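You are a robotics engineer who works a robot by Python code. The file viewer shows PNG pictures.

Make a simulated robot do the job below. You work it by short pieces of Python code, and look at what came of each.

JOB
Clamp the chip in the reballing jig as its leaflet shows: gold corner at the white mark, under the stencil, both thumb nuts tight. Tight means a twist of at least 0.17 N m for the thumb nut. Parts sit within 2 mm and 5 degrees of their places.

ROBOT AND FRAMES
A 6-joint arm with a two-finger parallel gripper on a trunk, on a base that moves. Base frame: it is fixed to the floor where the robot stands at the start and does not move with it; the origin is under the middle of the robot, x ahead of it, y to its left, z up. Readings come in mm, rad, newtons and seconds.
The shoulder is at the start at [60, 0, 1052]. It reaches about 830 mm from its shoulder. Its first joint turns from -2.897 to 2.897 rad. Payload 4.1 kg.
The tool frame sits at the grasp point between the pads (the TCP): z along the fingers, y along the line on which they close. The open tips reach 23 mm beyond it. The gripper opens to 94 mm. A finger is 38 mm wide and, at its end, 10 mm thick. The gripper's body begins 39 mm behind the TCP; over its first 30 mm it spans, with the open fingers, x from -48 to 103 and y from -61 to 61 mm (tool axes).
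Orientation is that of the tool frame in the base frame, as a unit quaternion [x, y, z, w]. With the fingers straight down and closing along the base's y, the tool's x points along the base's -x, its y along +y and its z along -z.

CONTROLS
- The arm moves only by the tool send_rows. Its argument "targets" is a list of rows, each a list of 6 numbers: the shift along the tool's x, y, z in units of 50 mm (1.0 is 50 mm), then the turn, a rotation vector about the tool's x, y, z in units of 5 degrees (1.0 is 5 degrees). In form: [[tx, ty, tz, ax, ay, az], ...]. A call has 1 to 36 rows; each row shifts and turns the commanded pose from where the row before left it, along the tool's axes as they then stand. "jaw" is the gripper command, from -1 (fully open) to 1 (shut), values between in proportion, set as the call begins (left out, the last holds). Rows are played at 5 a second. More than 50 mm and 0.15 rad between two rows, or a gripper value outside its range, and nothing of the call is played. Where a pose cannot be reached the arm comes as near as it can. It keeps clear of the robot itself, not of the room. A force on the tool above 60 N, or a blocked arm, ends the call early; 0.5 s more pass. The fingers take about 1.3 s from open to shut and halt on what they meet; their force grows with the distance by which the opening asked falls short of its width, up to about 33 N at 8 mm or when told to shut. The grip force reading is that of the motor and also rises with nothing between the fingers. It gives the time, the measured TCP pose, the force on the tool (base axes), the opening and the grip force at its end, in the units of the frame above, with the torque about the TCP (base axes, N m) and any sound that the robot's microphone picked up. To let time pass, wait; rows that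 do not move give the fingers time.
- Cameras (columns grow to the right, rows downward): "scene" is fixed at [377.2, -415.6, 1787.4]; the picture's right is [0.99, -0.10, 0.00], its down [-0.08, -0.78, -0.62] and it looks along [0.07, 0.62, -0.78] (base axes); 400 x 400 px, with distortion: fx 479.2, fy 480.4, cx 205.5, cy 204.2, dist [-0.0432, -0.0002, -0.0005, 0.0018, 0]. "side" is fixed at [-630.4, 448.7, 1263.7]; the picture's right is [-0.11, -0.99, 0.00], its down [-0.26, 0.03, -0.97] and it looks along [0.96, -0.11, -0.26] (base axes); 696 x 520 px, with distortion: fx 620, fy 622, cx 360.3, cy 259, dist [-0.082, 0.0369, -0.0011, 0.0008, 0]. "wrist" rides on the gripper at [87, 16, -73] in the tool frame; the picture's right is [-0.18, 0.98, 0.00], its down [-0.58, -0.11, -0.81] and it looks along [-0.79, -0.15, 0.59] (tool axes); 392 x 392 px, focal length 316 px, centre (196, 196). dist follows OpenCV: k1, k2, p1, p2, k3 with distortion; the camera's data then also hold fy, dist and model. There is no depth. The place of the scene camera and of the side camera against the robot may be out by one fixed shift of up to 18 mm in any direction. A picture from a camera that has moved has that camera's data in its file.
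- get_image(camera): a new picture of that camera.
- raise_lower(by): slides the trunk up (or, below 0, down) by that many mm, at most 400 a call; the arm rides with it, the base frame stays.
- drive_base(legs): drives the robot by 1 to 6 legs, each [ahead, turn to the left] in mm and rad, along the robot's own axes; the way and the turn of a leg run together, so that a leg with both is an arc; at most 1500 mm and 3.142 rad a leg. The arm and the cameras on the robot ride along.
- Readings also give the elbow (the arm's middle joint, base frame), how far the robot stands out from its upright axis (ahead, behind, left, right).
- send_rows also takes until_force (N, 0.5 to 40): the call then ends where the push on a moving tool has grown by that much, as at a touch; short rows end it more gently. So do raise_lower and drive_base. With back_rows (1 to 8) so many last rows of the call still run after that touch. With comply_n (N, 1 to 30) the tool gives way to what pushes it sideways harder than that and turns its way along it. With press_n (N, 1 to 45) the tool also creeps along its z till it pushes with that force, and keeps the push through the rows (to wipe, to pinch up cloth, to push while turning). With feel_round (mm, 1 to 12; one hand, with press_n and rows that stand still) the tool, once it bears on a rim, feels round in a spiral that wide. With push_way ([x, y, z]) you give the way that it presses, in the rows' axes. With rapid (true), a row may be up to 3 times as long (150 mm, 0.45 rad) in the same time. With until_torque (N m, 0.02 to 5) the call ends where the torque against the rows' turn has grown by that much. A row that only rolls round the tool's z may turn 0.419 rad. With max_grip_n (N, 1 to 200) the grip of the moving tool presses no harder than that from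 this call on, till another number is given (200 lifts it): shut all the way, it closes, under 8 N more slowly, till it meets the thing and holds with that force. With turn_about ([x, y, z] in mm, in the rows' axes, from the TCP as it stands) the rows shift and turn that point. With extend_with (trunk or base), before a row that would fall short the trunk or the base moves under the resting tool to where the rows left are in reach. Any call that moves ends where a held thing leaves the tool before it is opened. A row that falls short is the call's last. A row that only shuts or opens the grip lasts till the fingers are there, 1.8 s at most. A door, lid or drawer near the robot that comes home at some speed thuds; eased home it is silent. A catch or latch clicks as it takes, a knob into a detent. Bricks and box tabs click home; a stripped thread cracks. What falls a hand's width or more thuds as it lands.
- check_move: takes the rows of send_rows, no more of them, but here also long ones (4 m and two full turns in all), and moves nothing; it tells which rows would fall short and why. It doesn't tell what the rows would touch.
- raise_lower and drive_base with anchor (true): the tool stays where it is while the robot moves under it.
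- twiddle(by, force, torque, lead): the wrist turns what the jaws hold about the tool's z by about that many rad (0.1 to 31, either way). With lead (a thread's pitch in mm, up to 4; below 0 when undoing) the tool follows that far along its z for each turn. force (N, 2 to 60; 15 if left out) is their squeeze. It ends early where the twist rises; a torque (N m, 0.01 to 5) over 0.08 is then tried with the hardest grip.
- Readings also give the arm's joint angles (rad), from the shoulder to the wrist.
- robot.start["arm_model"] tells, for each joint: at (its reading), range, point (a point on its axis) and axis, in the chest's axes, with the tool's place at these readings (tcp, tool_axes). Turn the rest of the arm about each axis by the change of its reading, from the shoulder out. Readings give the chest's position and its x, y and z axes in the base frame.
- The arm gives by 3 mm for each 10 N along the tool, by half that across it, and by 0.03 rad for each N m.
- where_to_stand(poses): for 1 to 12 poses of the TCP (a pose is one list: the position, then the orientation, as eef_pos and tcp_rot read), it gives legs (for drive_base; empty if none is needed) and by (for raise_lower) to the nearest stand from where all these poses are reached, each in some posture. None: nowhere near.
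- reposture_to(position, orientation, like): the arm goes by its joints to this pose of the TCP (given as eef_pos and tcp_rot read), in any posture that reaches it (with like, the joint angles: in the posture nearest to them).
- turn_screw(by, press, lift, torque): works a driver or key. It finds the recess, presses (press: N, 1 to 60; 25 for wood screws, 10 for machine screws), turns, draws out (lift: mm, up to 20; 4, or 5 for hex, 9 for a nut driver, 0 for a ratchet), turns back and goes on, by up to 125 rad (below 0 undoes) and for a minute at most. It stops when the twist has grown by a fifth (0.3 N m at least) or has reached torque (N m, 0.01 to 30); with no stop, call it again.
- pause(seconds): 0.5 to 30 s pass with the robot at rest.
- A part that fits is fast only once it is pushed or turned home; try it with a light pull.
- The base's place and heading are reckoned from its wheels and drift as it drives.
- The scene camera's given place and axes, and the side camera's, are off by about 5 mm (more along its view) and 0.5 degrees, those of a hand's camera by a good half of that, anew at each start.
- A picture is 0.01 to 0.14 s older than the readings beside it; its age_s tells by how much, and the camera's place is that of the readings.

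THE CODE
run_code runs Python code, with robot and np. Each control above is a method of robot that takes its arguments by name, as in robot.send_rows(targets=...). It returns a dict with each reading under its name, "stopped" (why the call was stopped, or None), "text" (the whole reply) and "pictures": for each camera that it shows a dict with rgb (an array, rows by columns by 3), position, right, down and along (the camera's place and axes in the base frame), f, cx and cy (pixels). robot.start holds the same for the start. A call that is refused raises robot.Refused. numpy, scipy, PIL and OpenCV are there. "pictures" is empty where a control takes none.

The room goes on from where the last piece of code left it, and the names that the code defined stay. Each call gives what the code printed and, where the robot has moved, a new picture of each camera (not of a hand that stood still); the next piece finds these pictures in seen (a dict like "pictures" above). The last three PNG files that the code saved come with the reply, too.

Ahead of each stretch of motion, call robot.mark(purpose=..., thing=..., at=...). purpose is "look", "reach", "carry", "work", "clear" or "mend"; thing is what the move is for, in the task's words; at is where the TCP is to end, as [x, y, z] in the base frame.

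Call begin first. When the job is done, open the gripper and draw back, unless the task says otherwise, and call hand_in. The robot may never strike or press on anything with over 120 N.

Request:
begin()

```text
The code runs in /workdir/runs/start0.
time: 0.0
eef_pos: [351.1, -231.7, 1186.1]
tcp_rot: [0.001, 1.0, 0.0, 0.001]
wrist_force: [0.1, -0.4, 0.3]
ft_torque: [0.02, 0.03, 0.03]
width: 93.9
finger_force: 0.0
joint angles: [0.672, -0.01, 0.0, 1.691, 0.0, 1.461, -0.672]
elbow: [86.7, -21.4, 1365.3]
trunk travel left (down, up): [-482.0, 108.0]
robot x, y, heading: [-0.8, -0.7, 0.001]
stands out: [404.0, 259.0, 276.0, 292.0]
chest position: [-0.4, 0.4, 1051.9]
chest axes: [[1.0, 0.0, 0.0], [0.0, 1.0, 0.0], [0.0, 0.0, 1.0]]
at 0 s; pictures: scene, wrist, side
```

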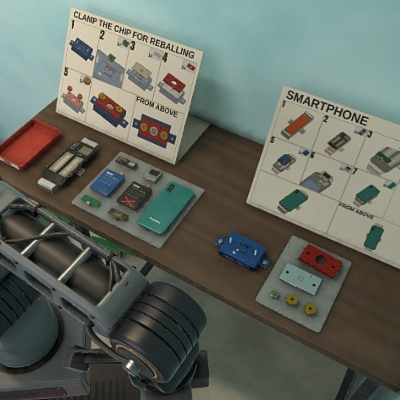

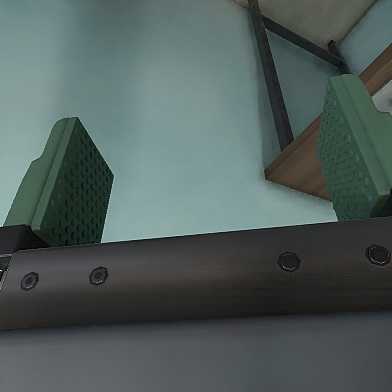

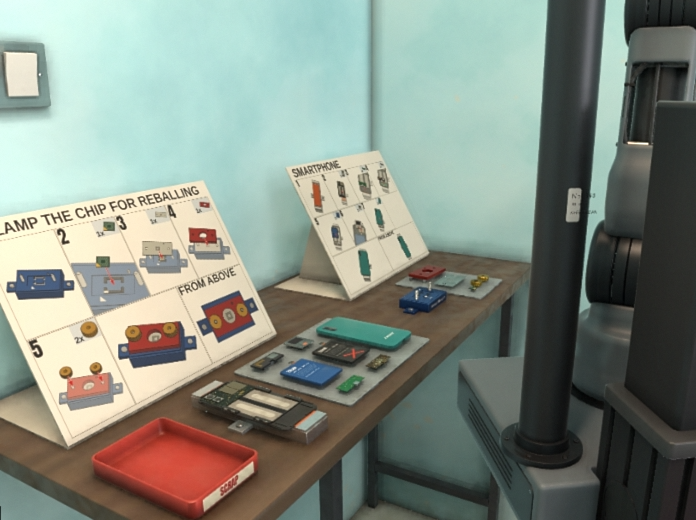

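```python
from PIL import Image
import cv2
print(robot.start.keys())
P=robot.start['pictures']
for k,v in P.items():
    print(k,{a:b for a,b in v.items() if a!='rgb'})
print(robot.start['arm_model'])
def crop(p,box,s,name):
    im=Image.fromarray(p['rgb'] if isinstance(p,dict) else p).crop(box)
    im=im.resize((int(im.width*s),int(im.height*s)),Image.BICUBIC); im.save(name)
crop(P['side'],(0,170,290,460),4,'a.png')
crop(P['scene'],(200,215,360,345),7,'b.png')
crop(P['scene'],(50,0,210,170),6,'c.png')
```

```text
dict_keys(['stopped', 'text', 'time', 'eef_pos', 'tcp_rot', 'wrist_force', 'ft_torque', 'width', 'finger_force', 'joint angles', 'elbow', 'trunk travel left (down, up)', 'robot x, y, heading', 'stands out', 'chest position', 'chest axes', 'pictures', 'arm_model'])
scene {'position': array([ 377.2, -415.6, 1787.4]), 'right': array([ 0.9945, -0.1049,  0.    ]), 'down': array([-0.082 , -0.7769, -0.6243]), 'along': array([ 0.0655,  0.6208, -0.7812]), 'f': 479.2, 'cx': 205.5, 'cy': 204.2, 'fy': 480.4, 'dist': array([-0.0432, -0.0002, -0.0005,  0.0018,  0.    ]), 'model': 'radial', 'age_s': 0.095}
wrist {'position': array([ 266.1, -215.9, 1260.1]), 'right': array([1.829e-01, 9.831e-01, 7.000e-04]), 'down': array([ 0.5817, -0.1088,  0.8061]), 'along': array([ 0.7925, -0.1469, -0.5918]), 'f': 315.5, 'cx': 196.0, 'cy': 196.0, 'age_s': 0.09}
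side {'position': array([-630.4,  448.7, 1263.7]), 'right': array([-0.1142, -0.9935,  0.    ]), 'down': array([-0.2596,  0.0298, -0.9653]), 'along': array([ 0.9589, -0.1102, -0.2613]), 'f': 620.0, 'cx': 360.3, 'cy': 259.0, 'fy': 622.0, 'dist': array([-0.082 ,  0.0369, -0.0011,  0.0008,  0.    ]), 'model': 'radial', 'age_s': 0.102}
{'at': [0.67108, -0.0096, 0.0, 1.6907, 0.0, 1.46049, -0.67125], 'range': [[-2.86234, 2.86234], [-1.46608, 2.05949], [0.0, 0.0], [0.03491, 2.56563], [-2.86234, 2.86234], [-2.00713, 2.00713], [-3.00197, 3.00197]], 'point': [[60.0, 0.0, -160.8], [60.0, 0.0, 0.1], [59.3, 0.5, 93.7], [86.0, -20.7, 312.6], [173.1, -89.8, 336.7], [351.3, -231.4, 311.5], [351.3, -231.4, 241.5]], 'axis': [[0.0, 0.0, -1.0], [0.6219, 0.7831, 0.0], [0.0, 0.0, 0.0], [0.6219, 0.7831, 0.0], [0.7783, -0.6181, -0.1101], [0.6219, 0.7831, -0.0001], [-0.0001, 0.0, -1.0]], 'slides': [False, False, False, False, False, False, False], 'tcp': [351.3, -231.4, 134.5], 'tool_axes': [[-1.0, 0.0, 0.0001], [0.0, 1.0, 0.0], [-0.0001, 0.0, -1.0]]}
at 0 s; pictures: a.png, b.png, c.png
```

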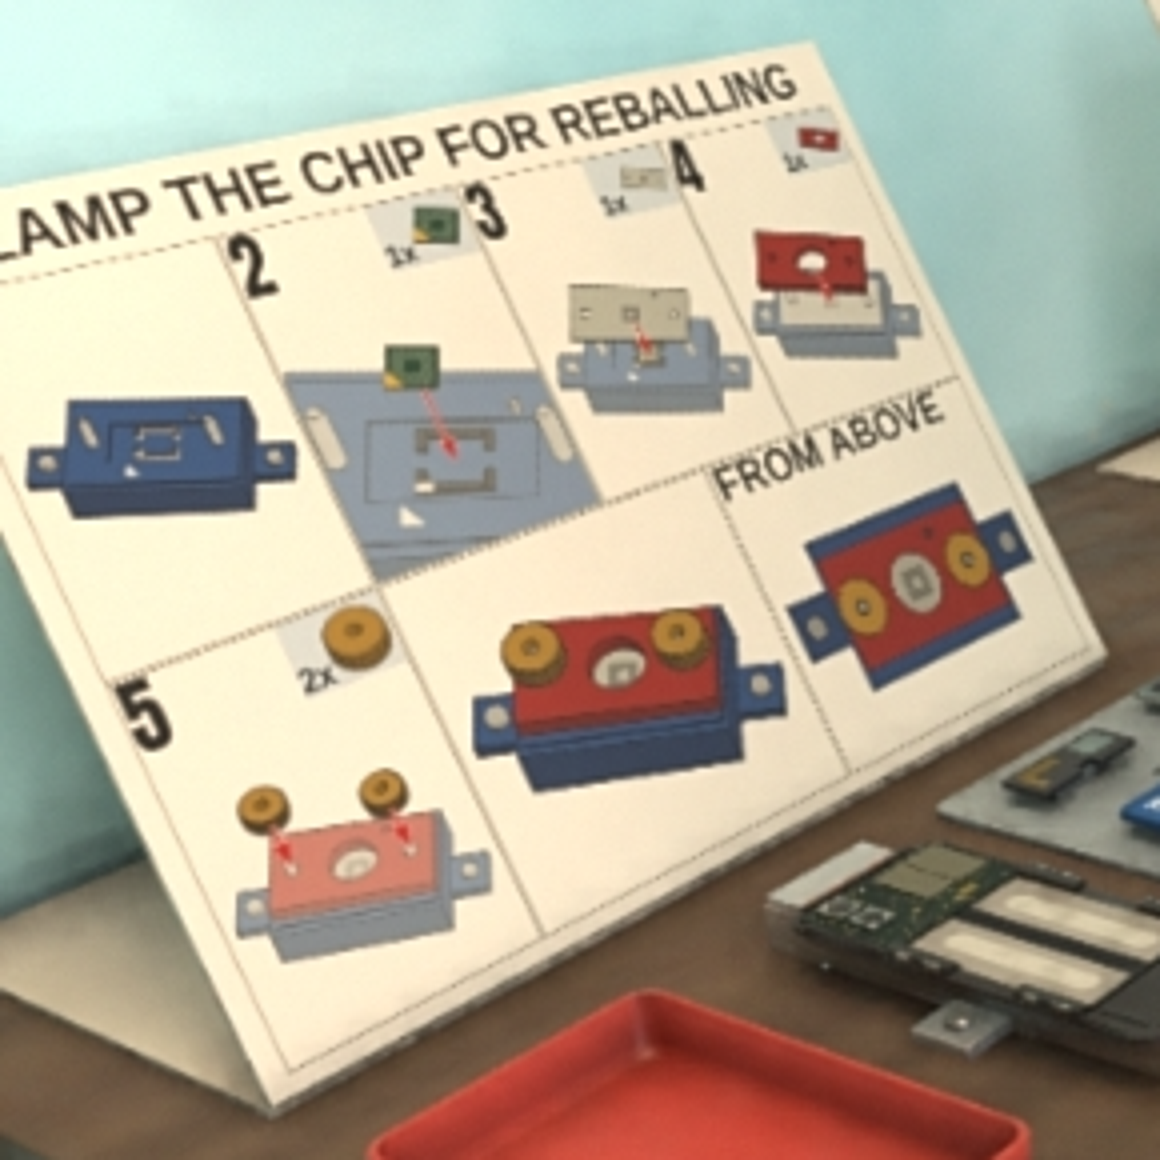

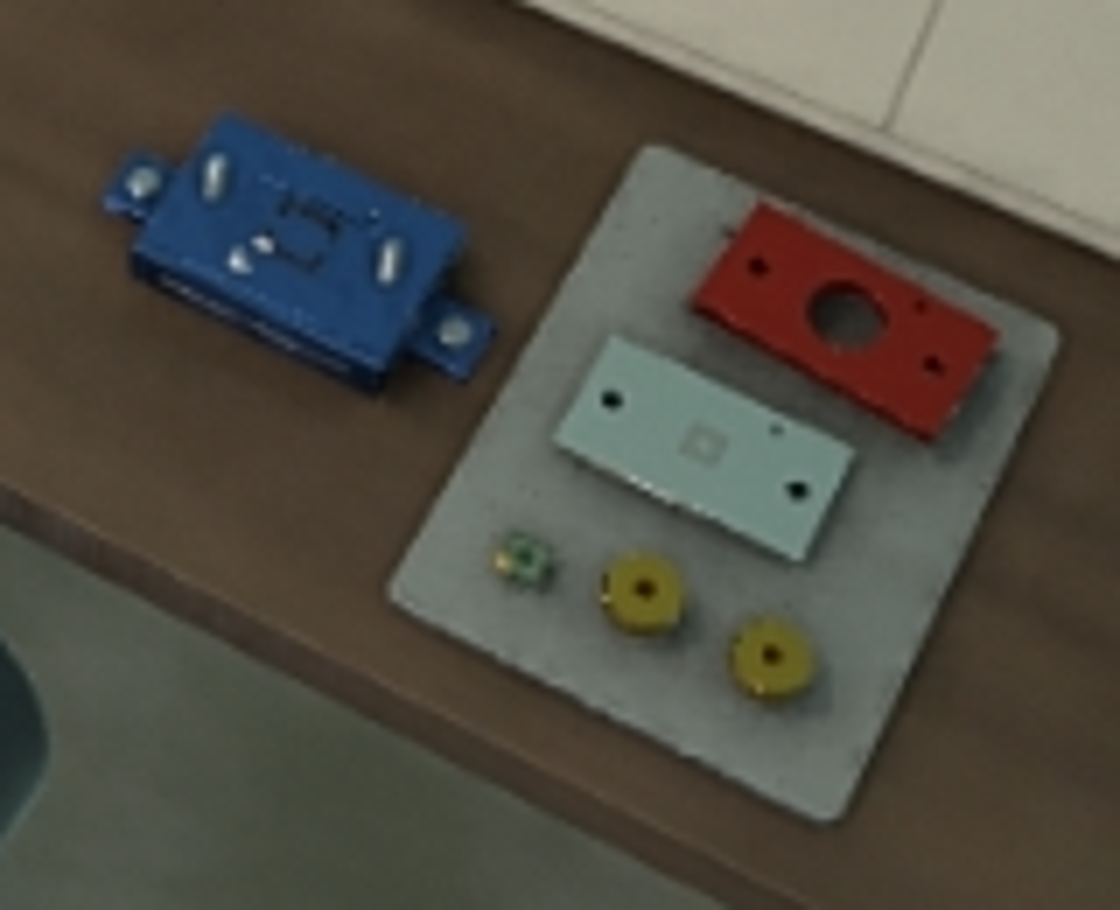

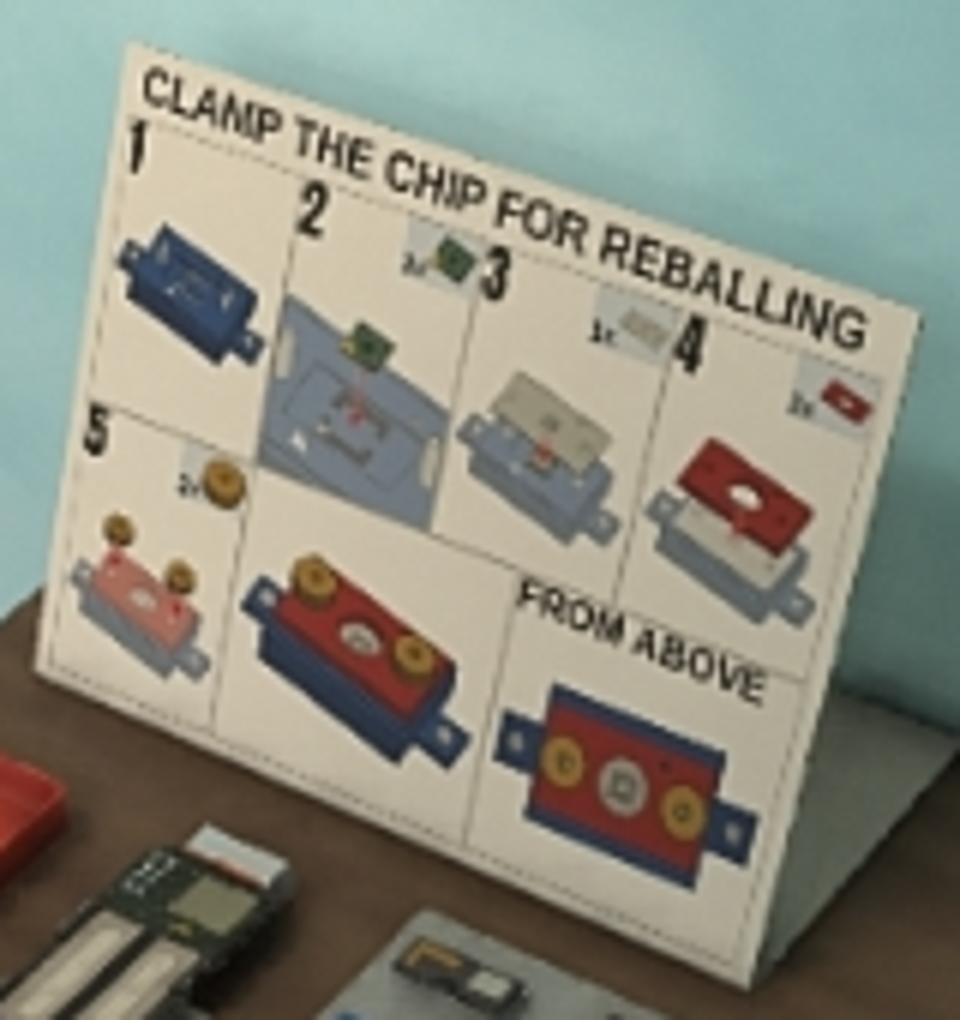

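```python
def avg(cam,n=8):
    ps=[robot.get_image(camera=cam)['pictures'][cam] for i in range(n)]
    p=dict(ps[-1]); p['rgb']=np.clip(np.mean([q['rgb'].astype(float) for q in ps],0)+.5,0,255).astype(np.uint8)
    p['sd']=np.std([q['rgb'].astype(float) for q in ps],0).mean()
    return p
S0=avg('scene'); D0=avg('side')
print(S0['sd'],D0['sd'])
crop(D0,(385,250,515,325),9,'a.png')
crop(S0,(205,220,285,280),14,'b.png')
crop(S0,(250,230,360,340),10,'c.png')
```

```text
0.6903315355098876 0.8336079888663054
at 0 s; pictures: a.png, b.png, c.png
```

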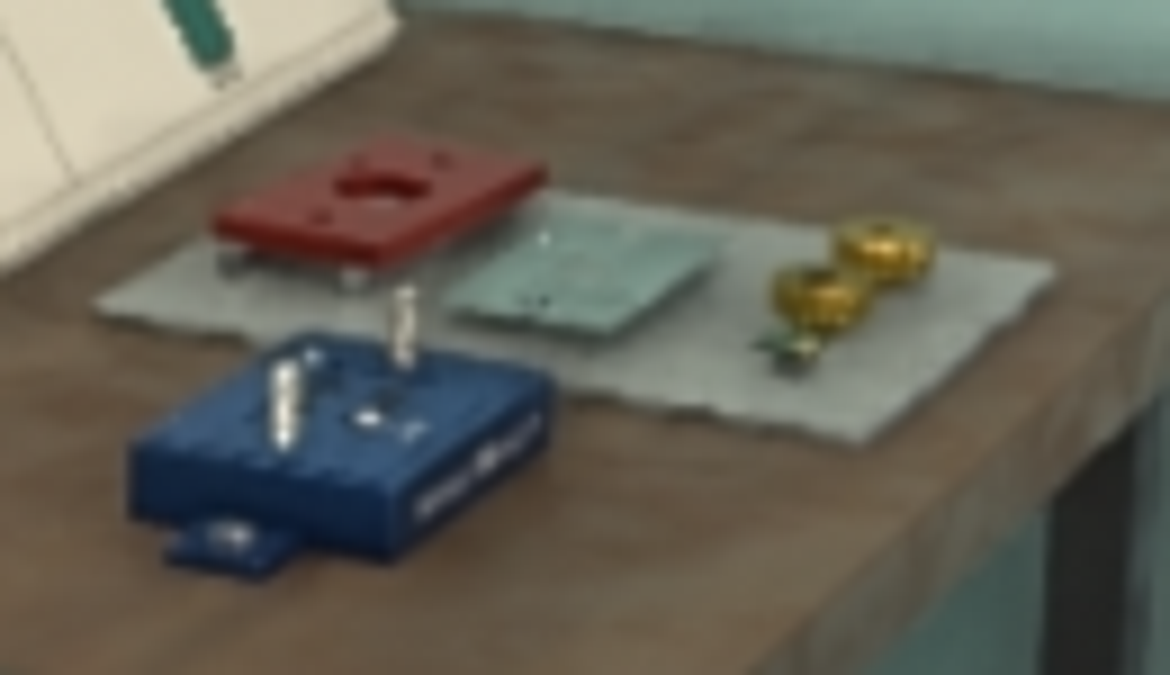

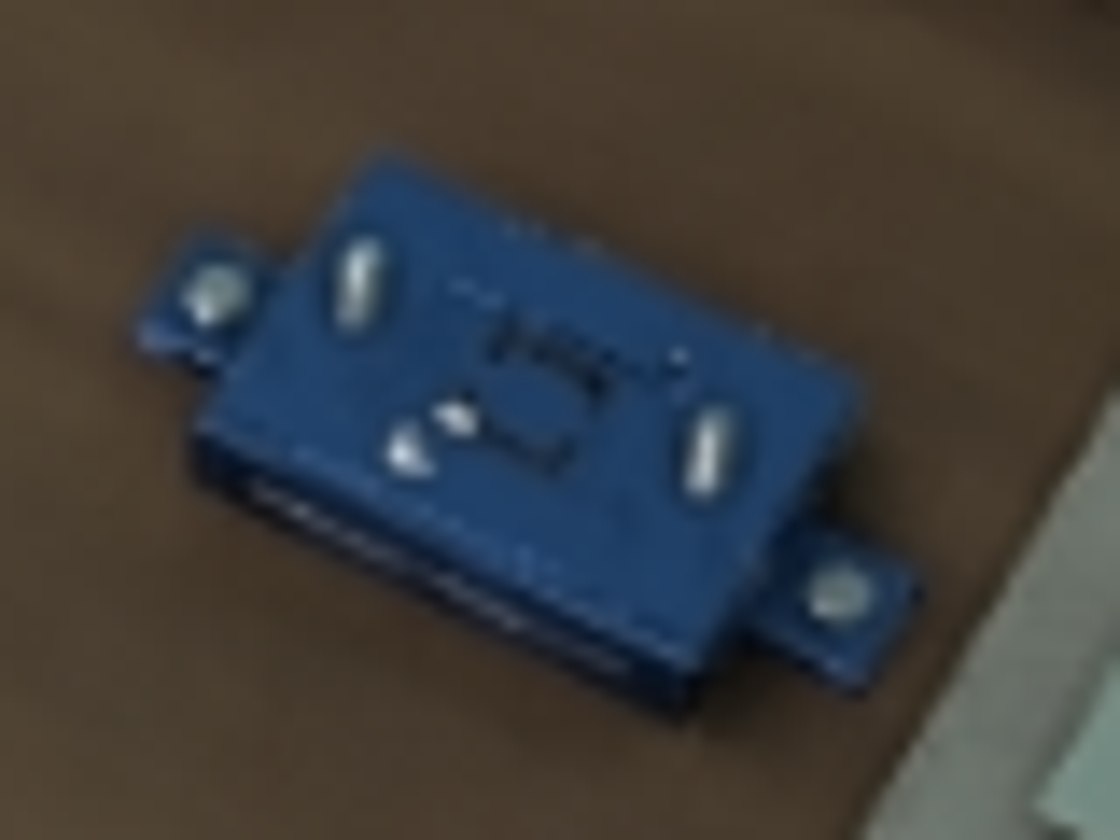

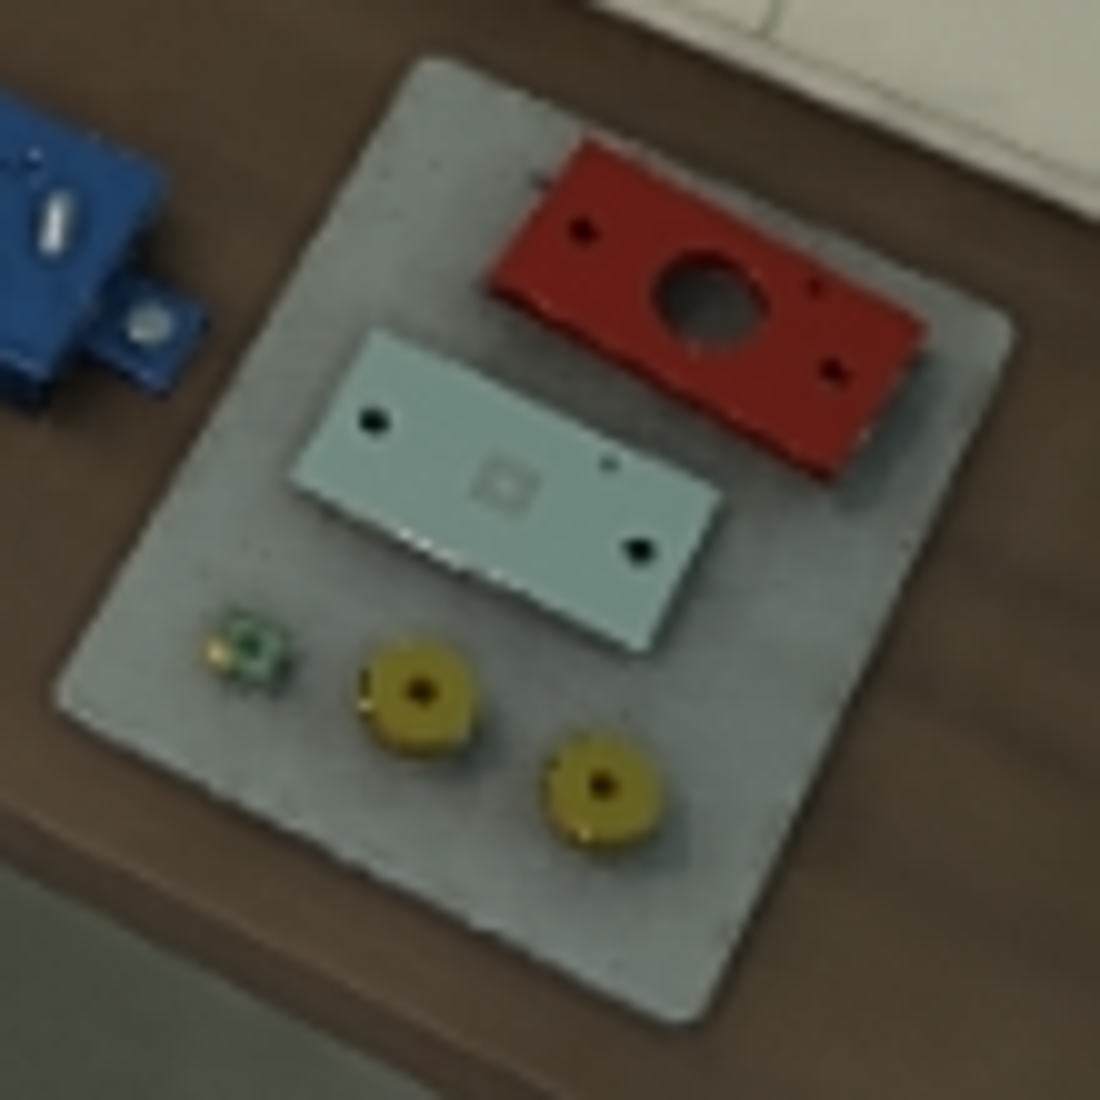

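```python
from scipy.spatial.transform import Rotation as Rot
np.set_printoptions(precision=2,suppress=True,linewidth=150)
def ray(p,uv):
    K=np.array([[p['f'],0,p['cx']],[0,p.get('fy',p['f']),p['cy']],[0,0,1]])
    d=p.get('dist',np.zeros(5))
    n=cv2.undistortPoints(np.array(uv,float).reshape(1,1,2),K,np.array(d,float)).ravel()
    r=p['right']*n[0]+p['down']*n[1]+p['along']
    return np.array(p['position'],float), r/np.linalg.norm(r)
def proj(p,X):
    X=np.atleast_2d(X)-p['position']
    c=np.stack([X@p['right'],X@p['down'],X@p['along']],1)
    K=np.array([[p['f'],0,p['cx']],[0,p.get('fy',p['f']),p['cy']],[0,0,1]])
    d=p.get('dist',np.zeros(5))
    return cv2.projectPoints(c,np.zeros(3),np.zeros(3),K,np.array(d,float))[0].reshape(-1,2)
def tri(obs):
    A=np.zeros((3,3));b=np.zeros(3);rs=[]
    for p,uv in obs:
        o,r=ray(p,uv);M=np.eye(3)-np.outer(r,r);A+=M;b+=M@o;rs.append((o,M))
    X=np.linalg.solve(A,b)
    return X,[round(float(np.linalg.norm(M@(X-o))),2) for o,M in rs]
def onz(p,uv,z):
    o,r=ray(p,uv);return o+r*(z-o[2])/r[2]
sa=lambda x,y:(385+x/9,250+y/9)
sb=lambda x,y:(205+x/14,220+y/14)
sc=lambda x,y:(250+x/10,230+y/10)
pts={'studL top':(sb(365,250),sa(287,365)),'studL bot':(sb(352,320),sa(284,445)),
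'studR top':(sb(712,418),sa(406,290)),'studR bot':(sb(702,490),sa(403,365)),
'jig FL':(sb(195,425),sa(392,490)),'jig BL':(sb(385,150),sa(130,450)),'jig FR':(sb(695,675),sa(555,378)),'jig BR':(sb(865,388),sa(300,338)),
'screwL':(sb(215,293),sa(230,535)),
'mat FL':(sc(48,700),sa(862,442)),'mat BL':(sc(425,48),sa(88,303)),'mat FR':(sc(695,1035),sa(1062,265)),
'chip':(sc(250,648),sa(790,345)),'nut1':(sc(421,691),sa(822,278)),'nut2':(sc(602,785),sa(884,232)),
'sten FL':(sc(290,478),sa(612,330)),'sten BL':(sc(375,328),sa(440,305)),'sten FR':(sc(643,655),sa(725,240)),
'red FL':(sc(485,280),sa(375,242)),'red BL':(sc(590,135),sa(212,215)),'red FR':(sc(830,475),sa(548,163)),'red C':(sc(710,302),sa(382,187))}
T={}
for k,(a,b) in pts.items():
    T[k],e=tri([(S0,a),(D0,b)]);print(k,T[k],e)
```

```text
studL top [502.61 203.28 884.65] [4.62, 4.62]
studL bot [501.43 203.03 866.24] [5.44, 5.44]
studR top [553.62 165.21 884.52] [4.7, 4.7]
studR bot [553.68 164.49 866.04] [5.68, 5.68]
jig FL [473.07 185.48 865.3 ] [5.13, 5.13]
jig BL [511.33 236.58 863.93] [3.98, 3.98]
jig FR [546.93 130.86 864.17] [5.28, 5.28]
jig BR [584.02 182.4  863.63] [5.35, 5.35]
screwL [480.79 218.94 853.67] [5.2, 5.2]
mat FL [536.76  60.63 849.54] [5.41, 5.41]
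mat BL [654.62 220.27 851.3 ] [5.51, 5.51]
mat FR [657.52 -29.56 851.25] [6.39, 6.39]
chip [581.14  64.49 858.3 ] [5.98, 5.98]
nut1 [614.21  47.24 864.12] [5.74, 5.74]
nut2 [647.45  21.26 864.82] [5.85, 5.85]
sten FL [597.57 104.   858.61] [5.21, 5.21]
sten BL [624.33 140.   858.  ] [4.71, 4.71]
sten FR [666.34  55.17 857.5 ] [7.05, 7.05]
red FL [651.25 148.43 864.56] [6.97, 6.97]
red BL [684.02 183.87 863.69] [5.71, 5.71]
red FR [715.43  89.4  865.  ] [6.18, 6.18]
red C [700.42 136.43 864.41] [6.18, 6.18]
at 0 s; pictures: none, as the robot has not moved
```

```python
def Rdown(yaw_deg):
    R0=np.array([[-1,0,0],[0,1,0],[0,0,-1.]])
    return Rot.from_euler('z',yaw_deg,degrees=True).as_matrix()@R0
def pose(p,yaw): return [float(x) for x in list(p)+list(Rot.from_matrix(Rdown(yaw)).as_quat())]
poses=[pose((581,64,878),54),pose((528,184,885),54),pose((645,97,878),-36),pose((700,136,880),-40),pose((700,136,940),-40),pose((647,21,878),54),pose((502,203,905),54),pose((554,165,905),-36),pose((528,184,940),-36)]
r=robot.where_to_stand(poses=poses);print(r)
for p in poses: print(np.array(p[:3]),robot.where_to_stand(poses=[p])['text'])
crop(D0,(420,0,696,520),2,'a.png')
crop(S0,(0,160,260,400),4,'b.png')
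```

```text
{'stopped': None, 'text': 'legs: [[150.0, 0.0]]\nby: 100.0', 'legs': [[150.0, 0.0]], 'by': 100.0, 'pictures': {}}
[581.  64. 878.] legs: []
by: 0.0
[528. 184. 885.] legs: []
by: 0.0
[645.  97. 878.] legs: [[75.0, 0.0]]
by: 0.0
[700. 136. 880.] legs: [[150.0, 0.0]]
by: 100.0
[700. 136. 940.] legs: [[150.0, 0.0]]
by: 100.0
[647.  21. 878.] legs: [[75.0, 0.0]]
by: 0.0
[502. 203. 905.] legs: []
by: 0.0
[554. 165. 905.] legs: []
by: 0.0
[528. 184. 940.] legs: []
by: 0.0
at 0 s; pictures: scene, wrist, side, a.png, b.png
```

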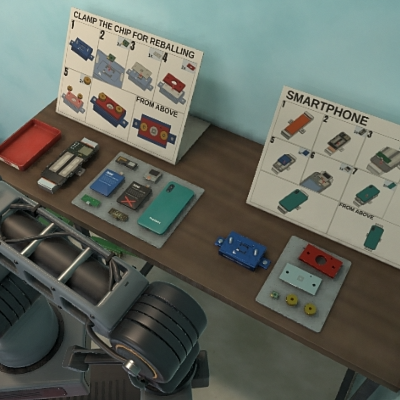

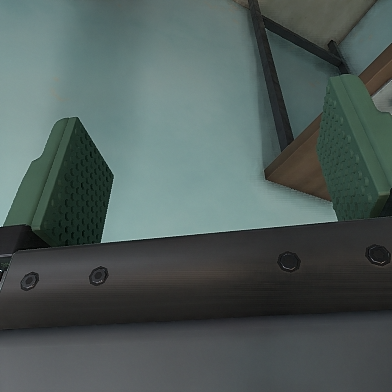

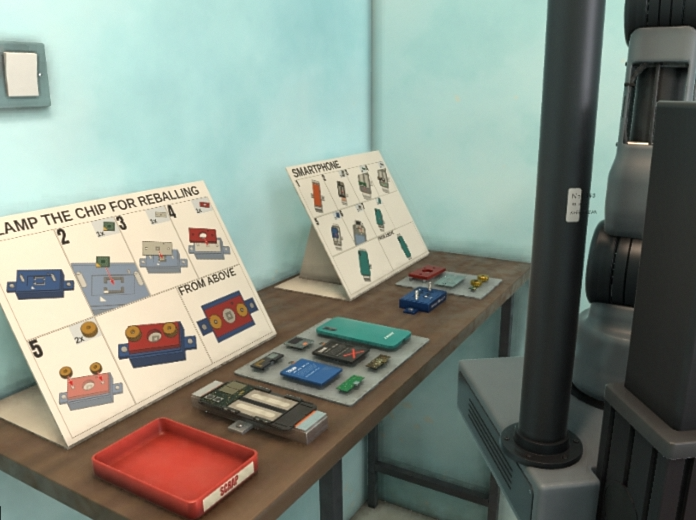

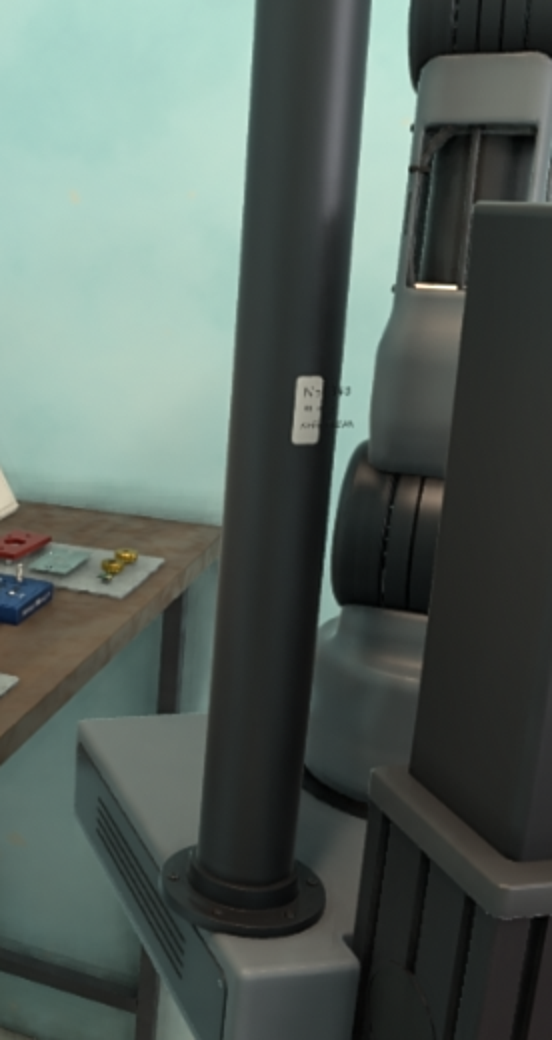

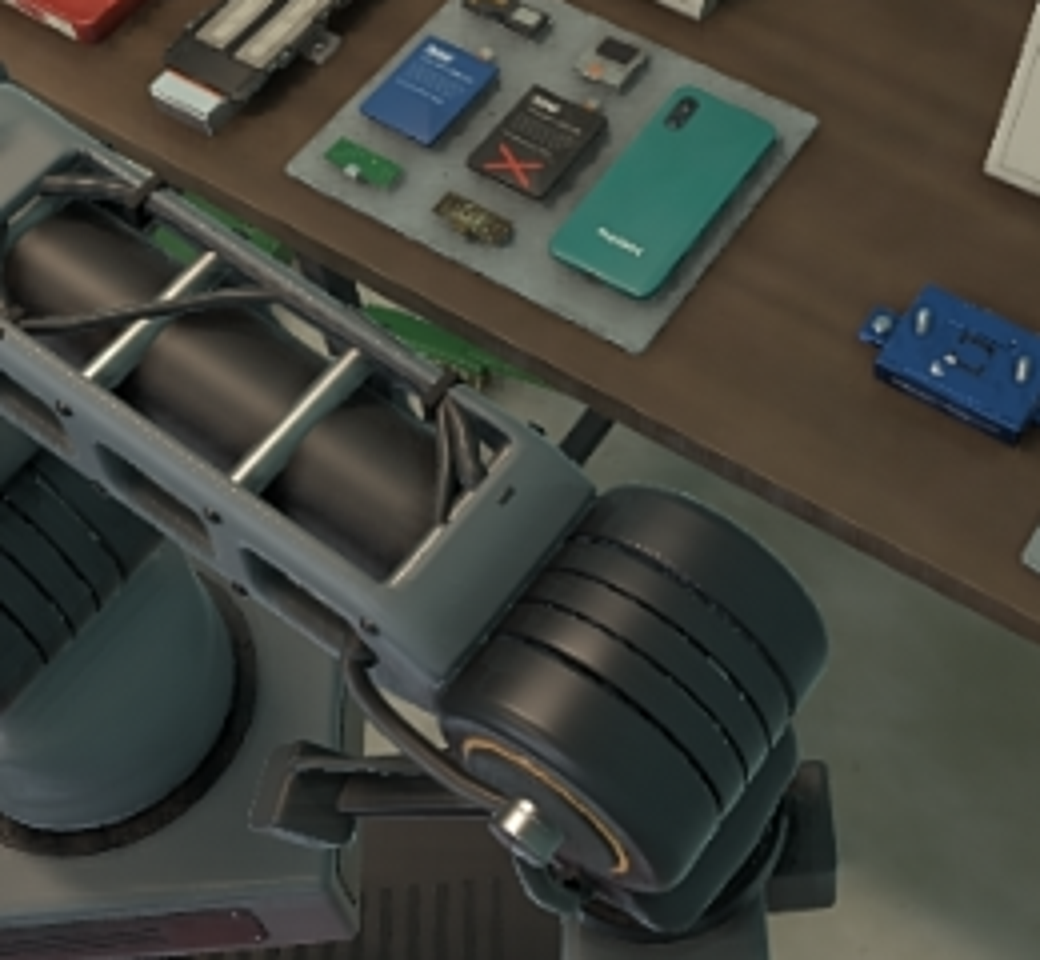

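```python
for z in (860,870,880,890):
    print(z,'side FL',onz(D0,(459,361),z),'side BL',onz(D0,(535,488),z),'scene FR',onz(S0,(85,370),z),'scene front edge',onz(S0,(86,335),z))
u=np.array([.807,-.59,0]);v=np.array([.59,.807,0])
for uv in [(140,260),(200,291),(260,320),(330,356),(399,392),(5,180)]:
    X=onz(S0,uv,850);print('edge',X,X@u,X@v)
for uv in [(530,264),(400,380),(260,497)]:
    X=onz(D0,uv,850);print('edge side',X,X@u,X@v)
for uv in [(247,203),(399,269)]:
    X=onz(S0,uv,850);print('leaflet foot',X,X@u,X@v)
print('leaflet top L',tri([(S0,(290,85)),(D0,(286,167))]))
print(tri([(S0,(247,203)),(D0,(349,301))]))
crop(D0,(300,250,560,520),4,'a.png')
crop(S0,(260,300,400,400),6,'b.png')
```

```text
860 side FL [231.93 195.06 860.  ] side BL [-93.26 200.15 860.  ] scene FR [176.78 -65.77 860.  ] scene front edge [175.61   7.05 860.  ]
870 side FL [210.57 201.34 870.  ] side BL [-106.57  206.3   870.  ] scene FR [178.94 -69.55 870.  ] scene front edge [177.78   2.49 870.  ]
880 side FL [189.21 207.63 880.  ] side BL [-119.87  212.46  880.  ] scene FR [181.1  -73.32 880.  ] scene front edge [179.96  -2.07 880.  ]
890 side FL [167.85 213.91 890.  ] side BL [-133.18  218.62  890.  ] scene FR [183.26 -77.09 890.  ] scene front edge [182.13  -6.62 890.  ]
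edge [289.03 182.43 850.  ] 125.61652448444387 317.7496200751751
edge [418.26  89.05 850.  ] 284.99226909050225 318.63974910996893
edge [537.08   7.77 850.  ] 428.835640873255 323.14770974328763
edge [663.46 -84.42 850.  ] 585.2195353582086 323.31550032161323
edge [ 777.53 -169.41  850.  ] 727.4214353093157 322.0321359512633
edge [-61.39 465.59 850.  ] -324.23773269895497 339.51422609322725
edge side [ 791.74 -140.46  850.  ] 721.8104687056377 353.77671200523696
edge side [198.1  294.01 850.  ] -13.596262275544621 354.14711822815997
edge side [-60.33 490.71 850.  ] -338.20190012521266 360.4103891999927
leaflet foot [559.74 322.22 850.  ] 261.59609498722943 590.2806746561326
leaflet foot [873.24  95.98 850.  ] 648.076332333194 592.6716224415684
leaflet top L (array([ 662.29,  452.51, 1109.48]), [3.91, 3.91])
(array([562.44, 330.9 , 847.07]), [5.22, 5.22])
at 0 s; pictures: a.png, b.png
```

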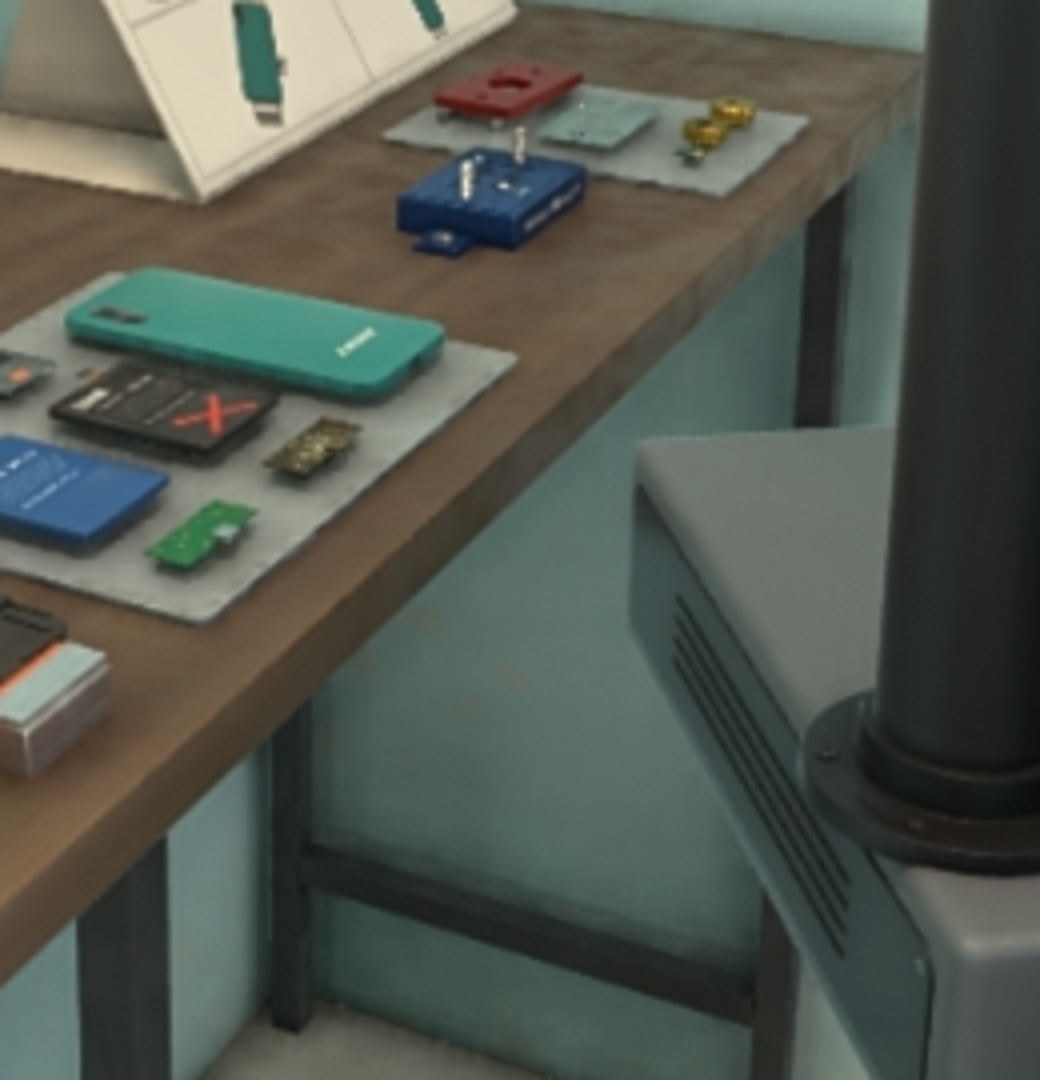

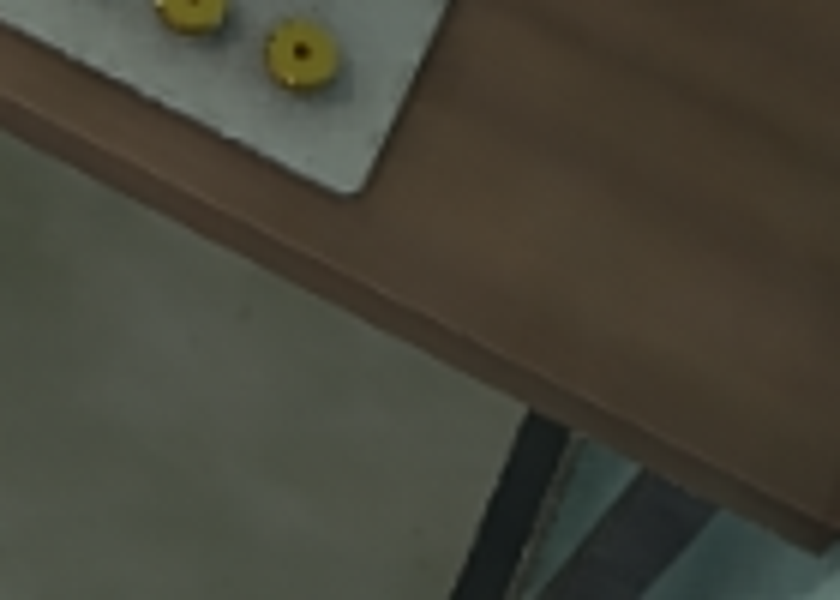

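```python
from scipy.spatial.transform import Slerp
from scipy.interpolate import CubicSpline, PchipInterpolator
last=robot.start
LOG=[]
def cur(r=None):
    r=r or last
    return np.array(r['eef_pos'],float),Rot.from_quat(r['tcp_rot']).as_matrix()
def yaw_of(R): return np.degrees(np.arctan2(-R[0,1],R[1,1]))
def show(r):
    p,R=cur(r)
    print('t',r['time'],'pos',p,'yaw %.2f'%yaw_of(R),'zax',np.round(R[:,2],4).tolist(),'F',r['wrist_force'],'T',r['ft_torque'],'w',r['width'],'gf',r['finger_force'],'stopped',r['stopped'])
def rows_from(ps,Rs):
    out=[]
    for i in range(1,len(ps)):
        t=Rs[i-1].T@(ps[i]-ps[i-1])/50
        a=Rot.from_matrix(Rs[i-1].T@Rs[i]).as_rotvec()/np.radians(5)
        out.append([float(x) for x in np.r_[t,a]])
    return out
def plan(p1,R1,via=(),vmax=40,wmax=0.12,start=None,nmin=2,rot_span=(0,1)):
    p0,R0=start if start is not None else cur()
    C=np.array([p0]+[np.array(x,float) for x in via]+[np.array(p1,float)])
    # Bezier curve through the control points, eased
    s=np.linspace(0,1,200);Q=np.repeat(C[None],200,0)
    while Q.shape[1]>1: Q=Q[:,:-1]*(1-s)[:,None,None]+Q[:,1:]*s[:,None,None]
    Q=Q[:,0];L=np.r_[0,np.cumsum(np.linalg.norm(np.diff(Q,axis=0),axis=1))]+s*1e-6
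    sl=Slerp([0,1],Rot.from_matrix([R0,R1]))
    for n in range(nmin,37):
        t=np.linspace(0,1,n+1);e=0.35*t+0.65*(3*t**2-2*t**3)
        ps=np.stack([np.interp(e*L[-1],L,Q[:,k]) for k in range(3)],1)
        er=np.clip((e-rot_span[0])/(rot_span[1]-rot_span[0]),0,1)
        Rs=sl(er).as_matrix();rw=np.array(rows_from(ps,Rs))
        if np.linalg.norm(rw[:,:3],axis=1).max()*50<=vmax and np.linalg.norm(rw[:,3:],axis=1).max()*np.radians(5)<=wmax: break
    return rw.tolist()
def send(rows,**kw):
    global last
    last=robot.send_rows(targets=rows,**kw);LOG.append(last);show(last);return last
def jaw_for(w): return float(np.clip(1-2*w/94,-1,1))
robot.mark(purpose='reach',thing='chip',at=[322,-388,1186])
last=robot.drive_base(legs=[[120,-0.45]]);print(last['text'])
rw=plan((529,71,1000),Rdown(54),via=[(450,-60,1150)],vmax=48)
print(len(rw),robot.check_move(targets=rw)['text'])
```

```text
time: 2.0
eef_pos: [335.8, -384.9, 1185.1]
tcp_rot: [0.22, 0.976, 0.0, 0.0]
wrist_force: [0.0, 0.8, -0.3]
ft_torque: [0.02, 0.0, -0.01]
width: 93.9
finger_force: 0.2
joint angles: [0.67, -0.01, 0.0, 1.691, 0.0, 1.461, -0.67]
elbow: [186.3, -80.4, 1366.5]
trunk travel left (down, up): [-482.0, 108.0]
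robot x, y, heading: [118.7, -27.2, -0.443]
stands out: [403.0, 261.0, 276.0, 292.0]
chest position: [116.1, -25.8, 1052.4]
chest axes: [[0.9036, -0.4284, 0.0001], [0.4284, 0.9036, 0.0], [-0.0001, 0.0001, 1.0]]
16 every row is in reach
at 2 s; pictures: scene, wrist, side
```

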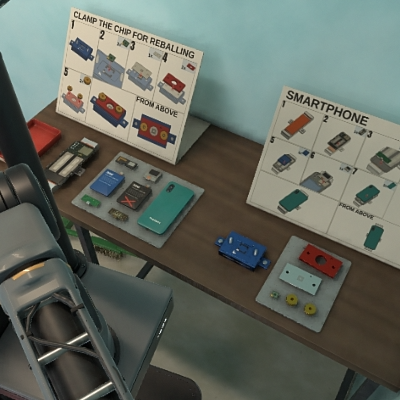

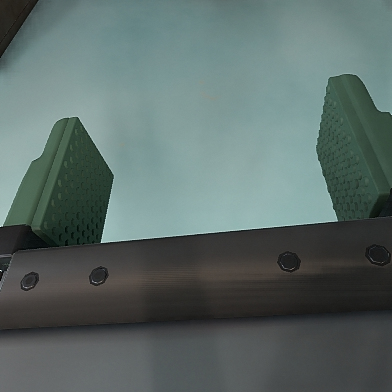

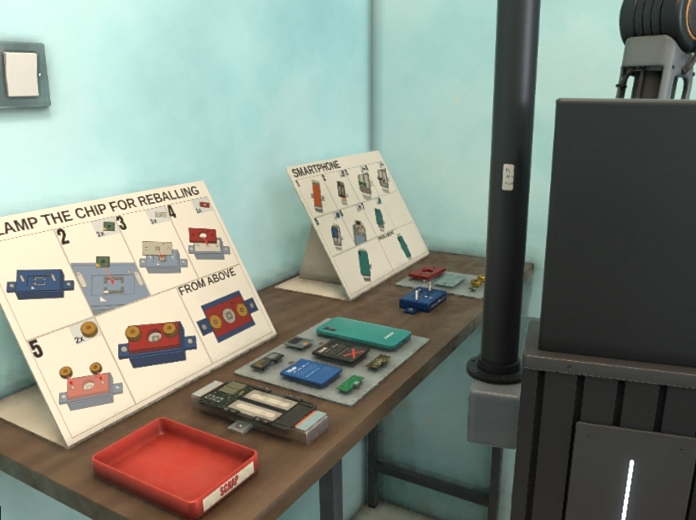

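```python
robot.mark(purpose='reach',thing='chip',at=[529,71,985])
rw=plan((529,71,985),Rdown(54),via=[(450,-60,1150)],vmax=48)
r=send(rw)
W1=avg('wrist',4);W1['pose']=cur();print({a:b for a,b in W1.items() if a!='rgb'})
crop(W1,(0,0,392,260),3.5,'a.png')
```

```text
t 5.6 pos [528.3  72.8 988.6] yaw 54.00 zax [-0.0027, -0.0036, -1.0] F [-0.7, -0.9, 0.8] T [0.01, -0.01, 0.03] w 93.9 gf 0.0 stopped None
{'position': array([ 464.4,   12.5, 1060.9]), 'right': array([-0.68,  0.73,  0.  ]), 'down': array([0.43, 0.41, 0.8 ]), 'along': array([ 0.59,  0.55, -0.6 ]), 'f': 315.5, 'cx': 196.0, 'cy': 196.0, 'age_s': 0.078, 'sd': np.float64(2.3232205708972415), 'pose': (array([528.3,  72.8, 988.6]), array([[-0.59, -0.81, -0.  ],
       [-0.81,  0.59, -0.  ],
       [ 0.  ,  0.  , -1.  ]]))}
at 6 s; pictures: scene, wrist, side, a.png
```

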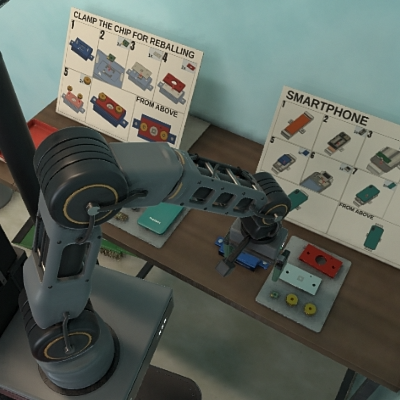

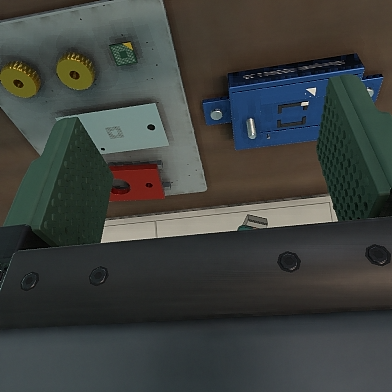

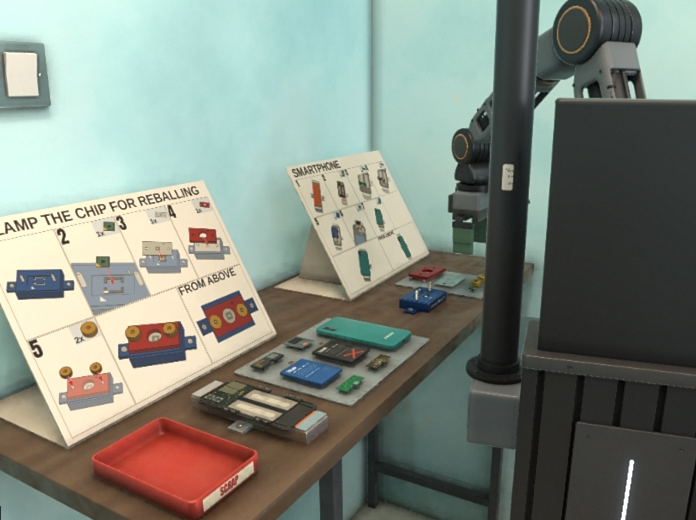

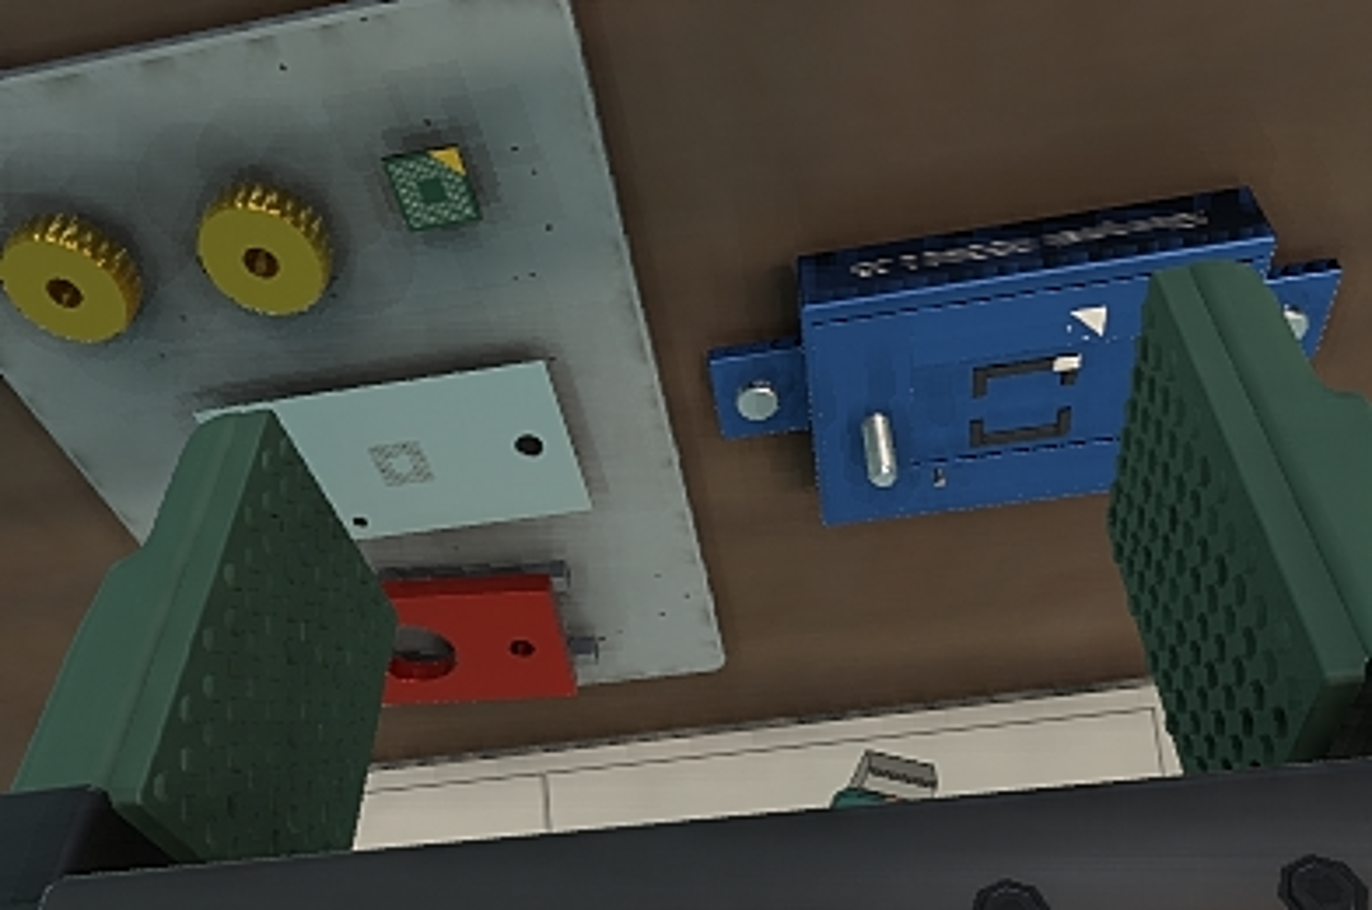

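```python
W1=avg('wrist',12);W1['pose']=cur()
crop(W1,(225,60,335,160),11,'a.png')
crop(W1,(95,25,155,85),14,'b.png')
crop(W1,(50,90,190,210),8,'c.png')
```

```text
at 6 s; pictures: a.png, b.png, c.png
```

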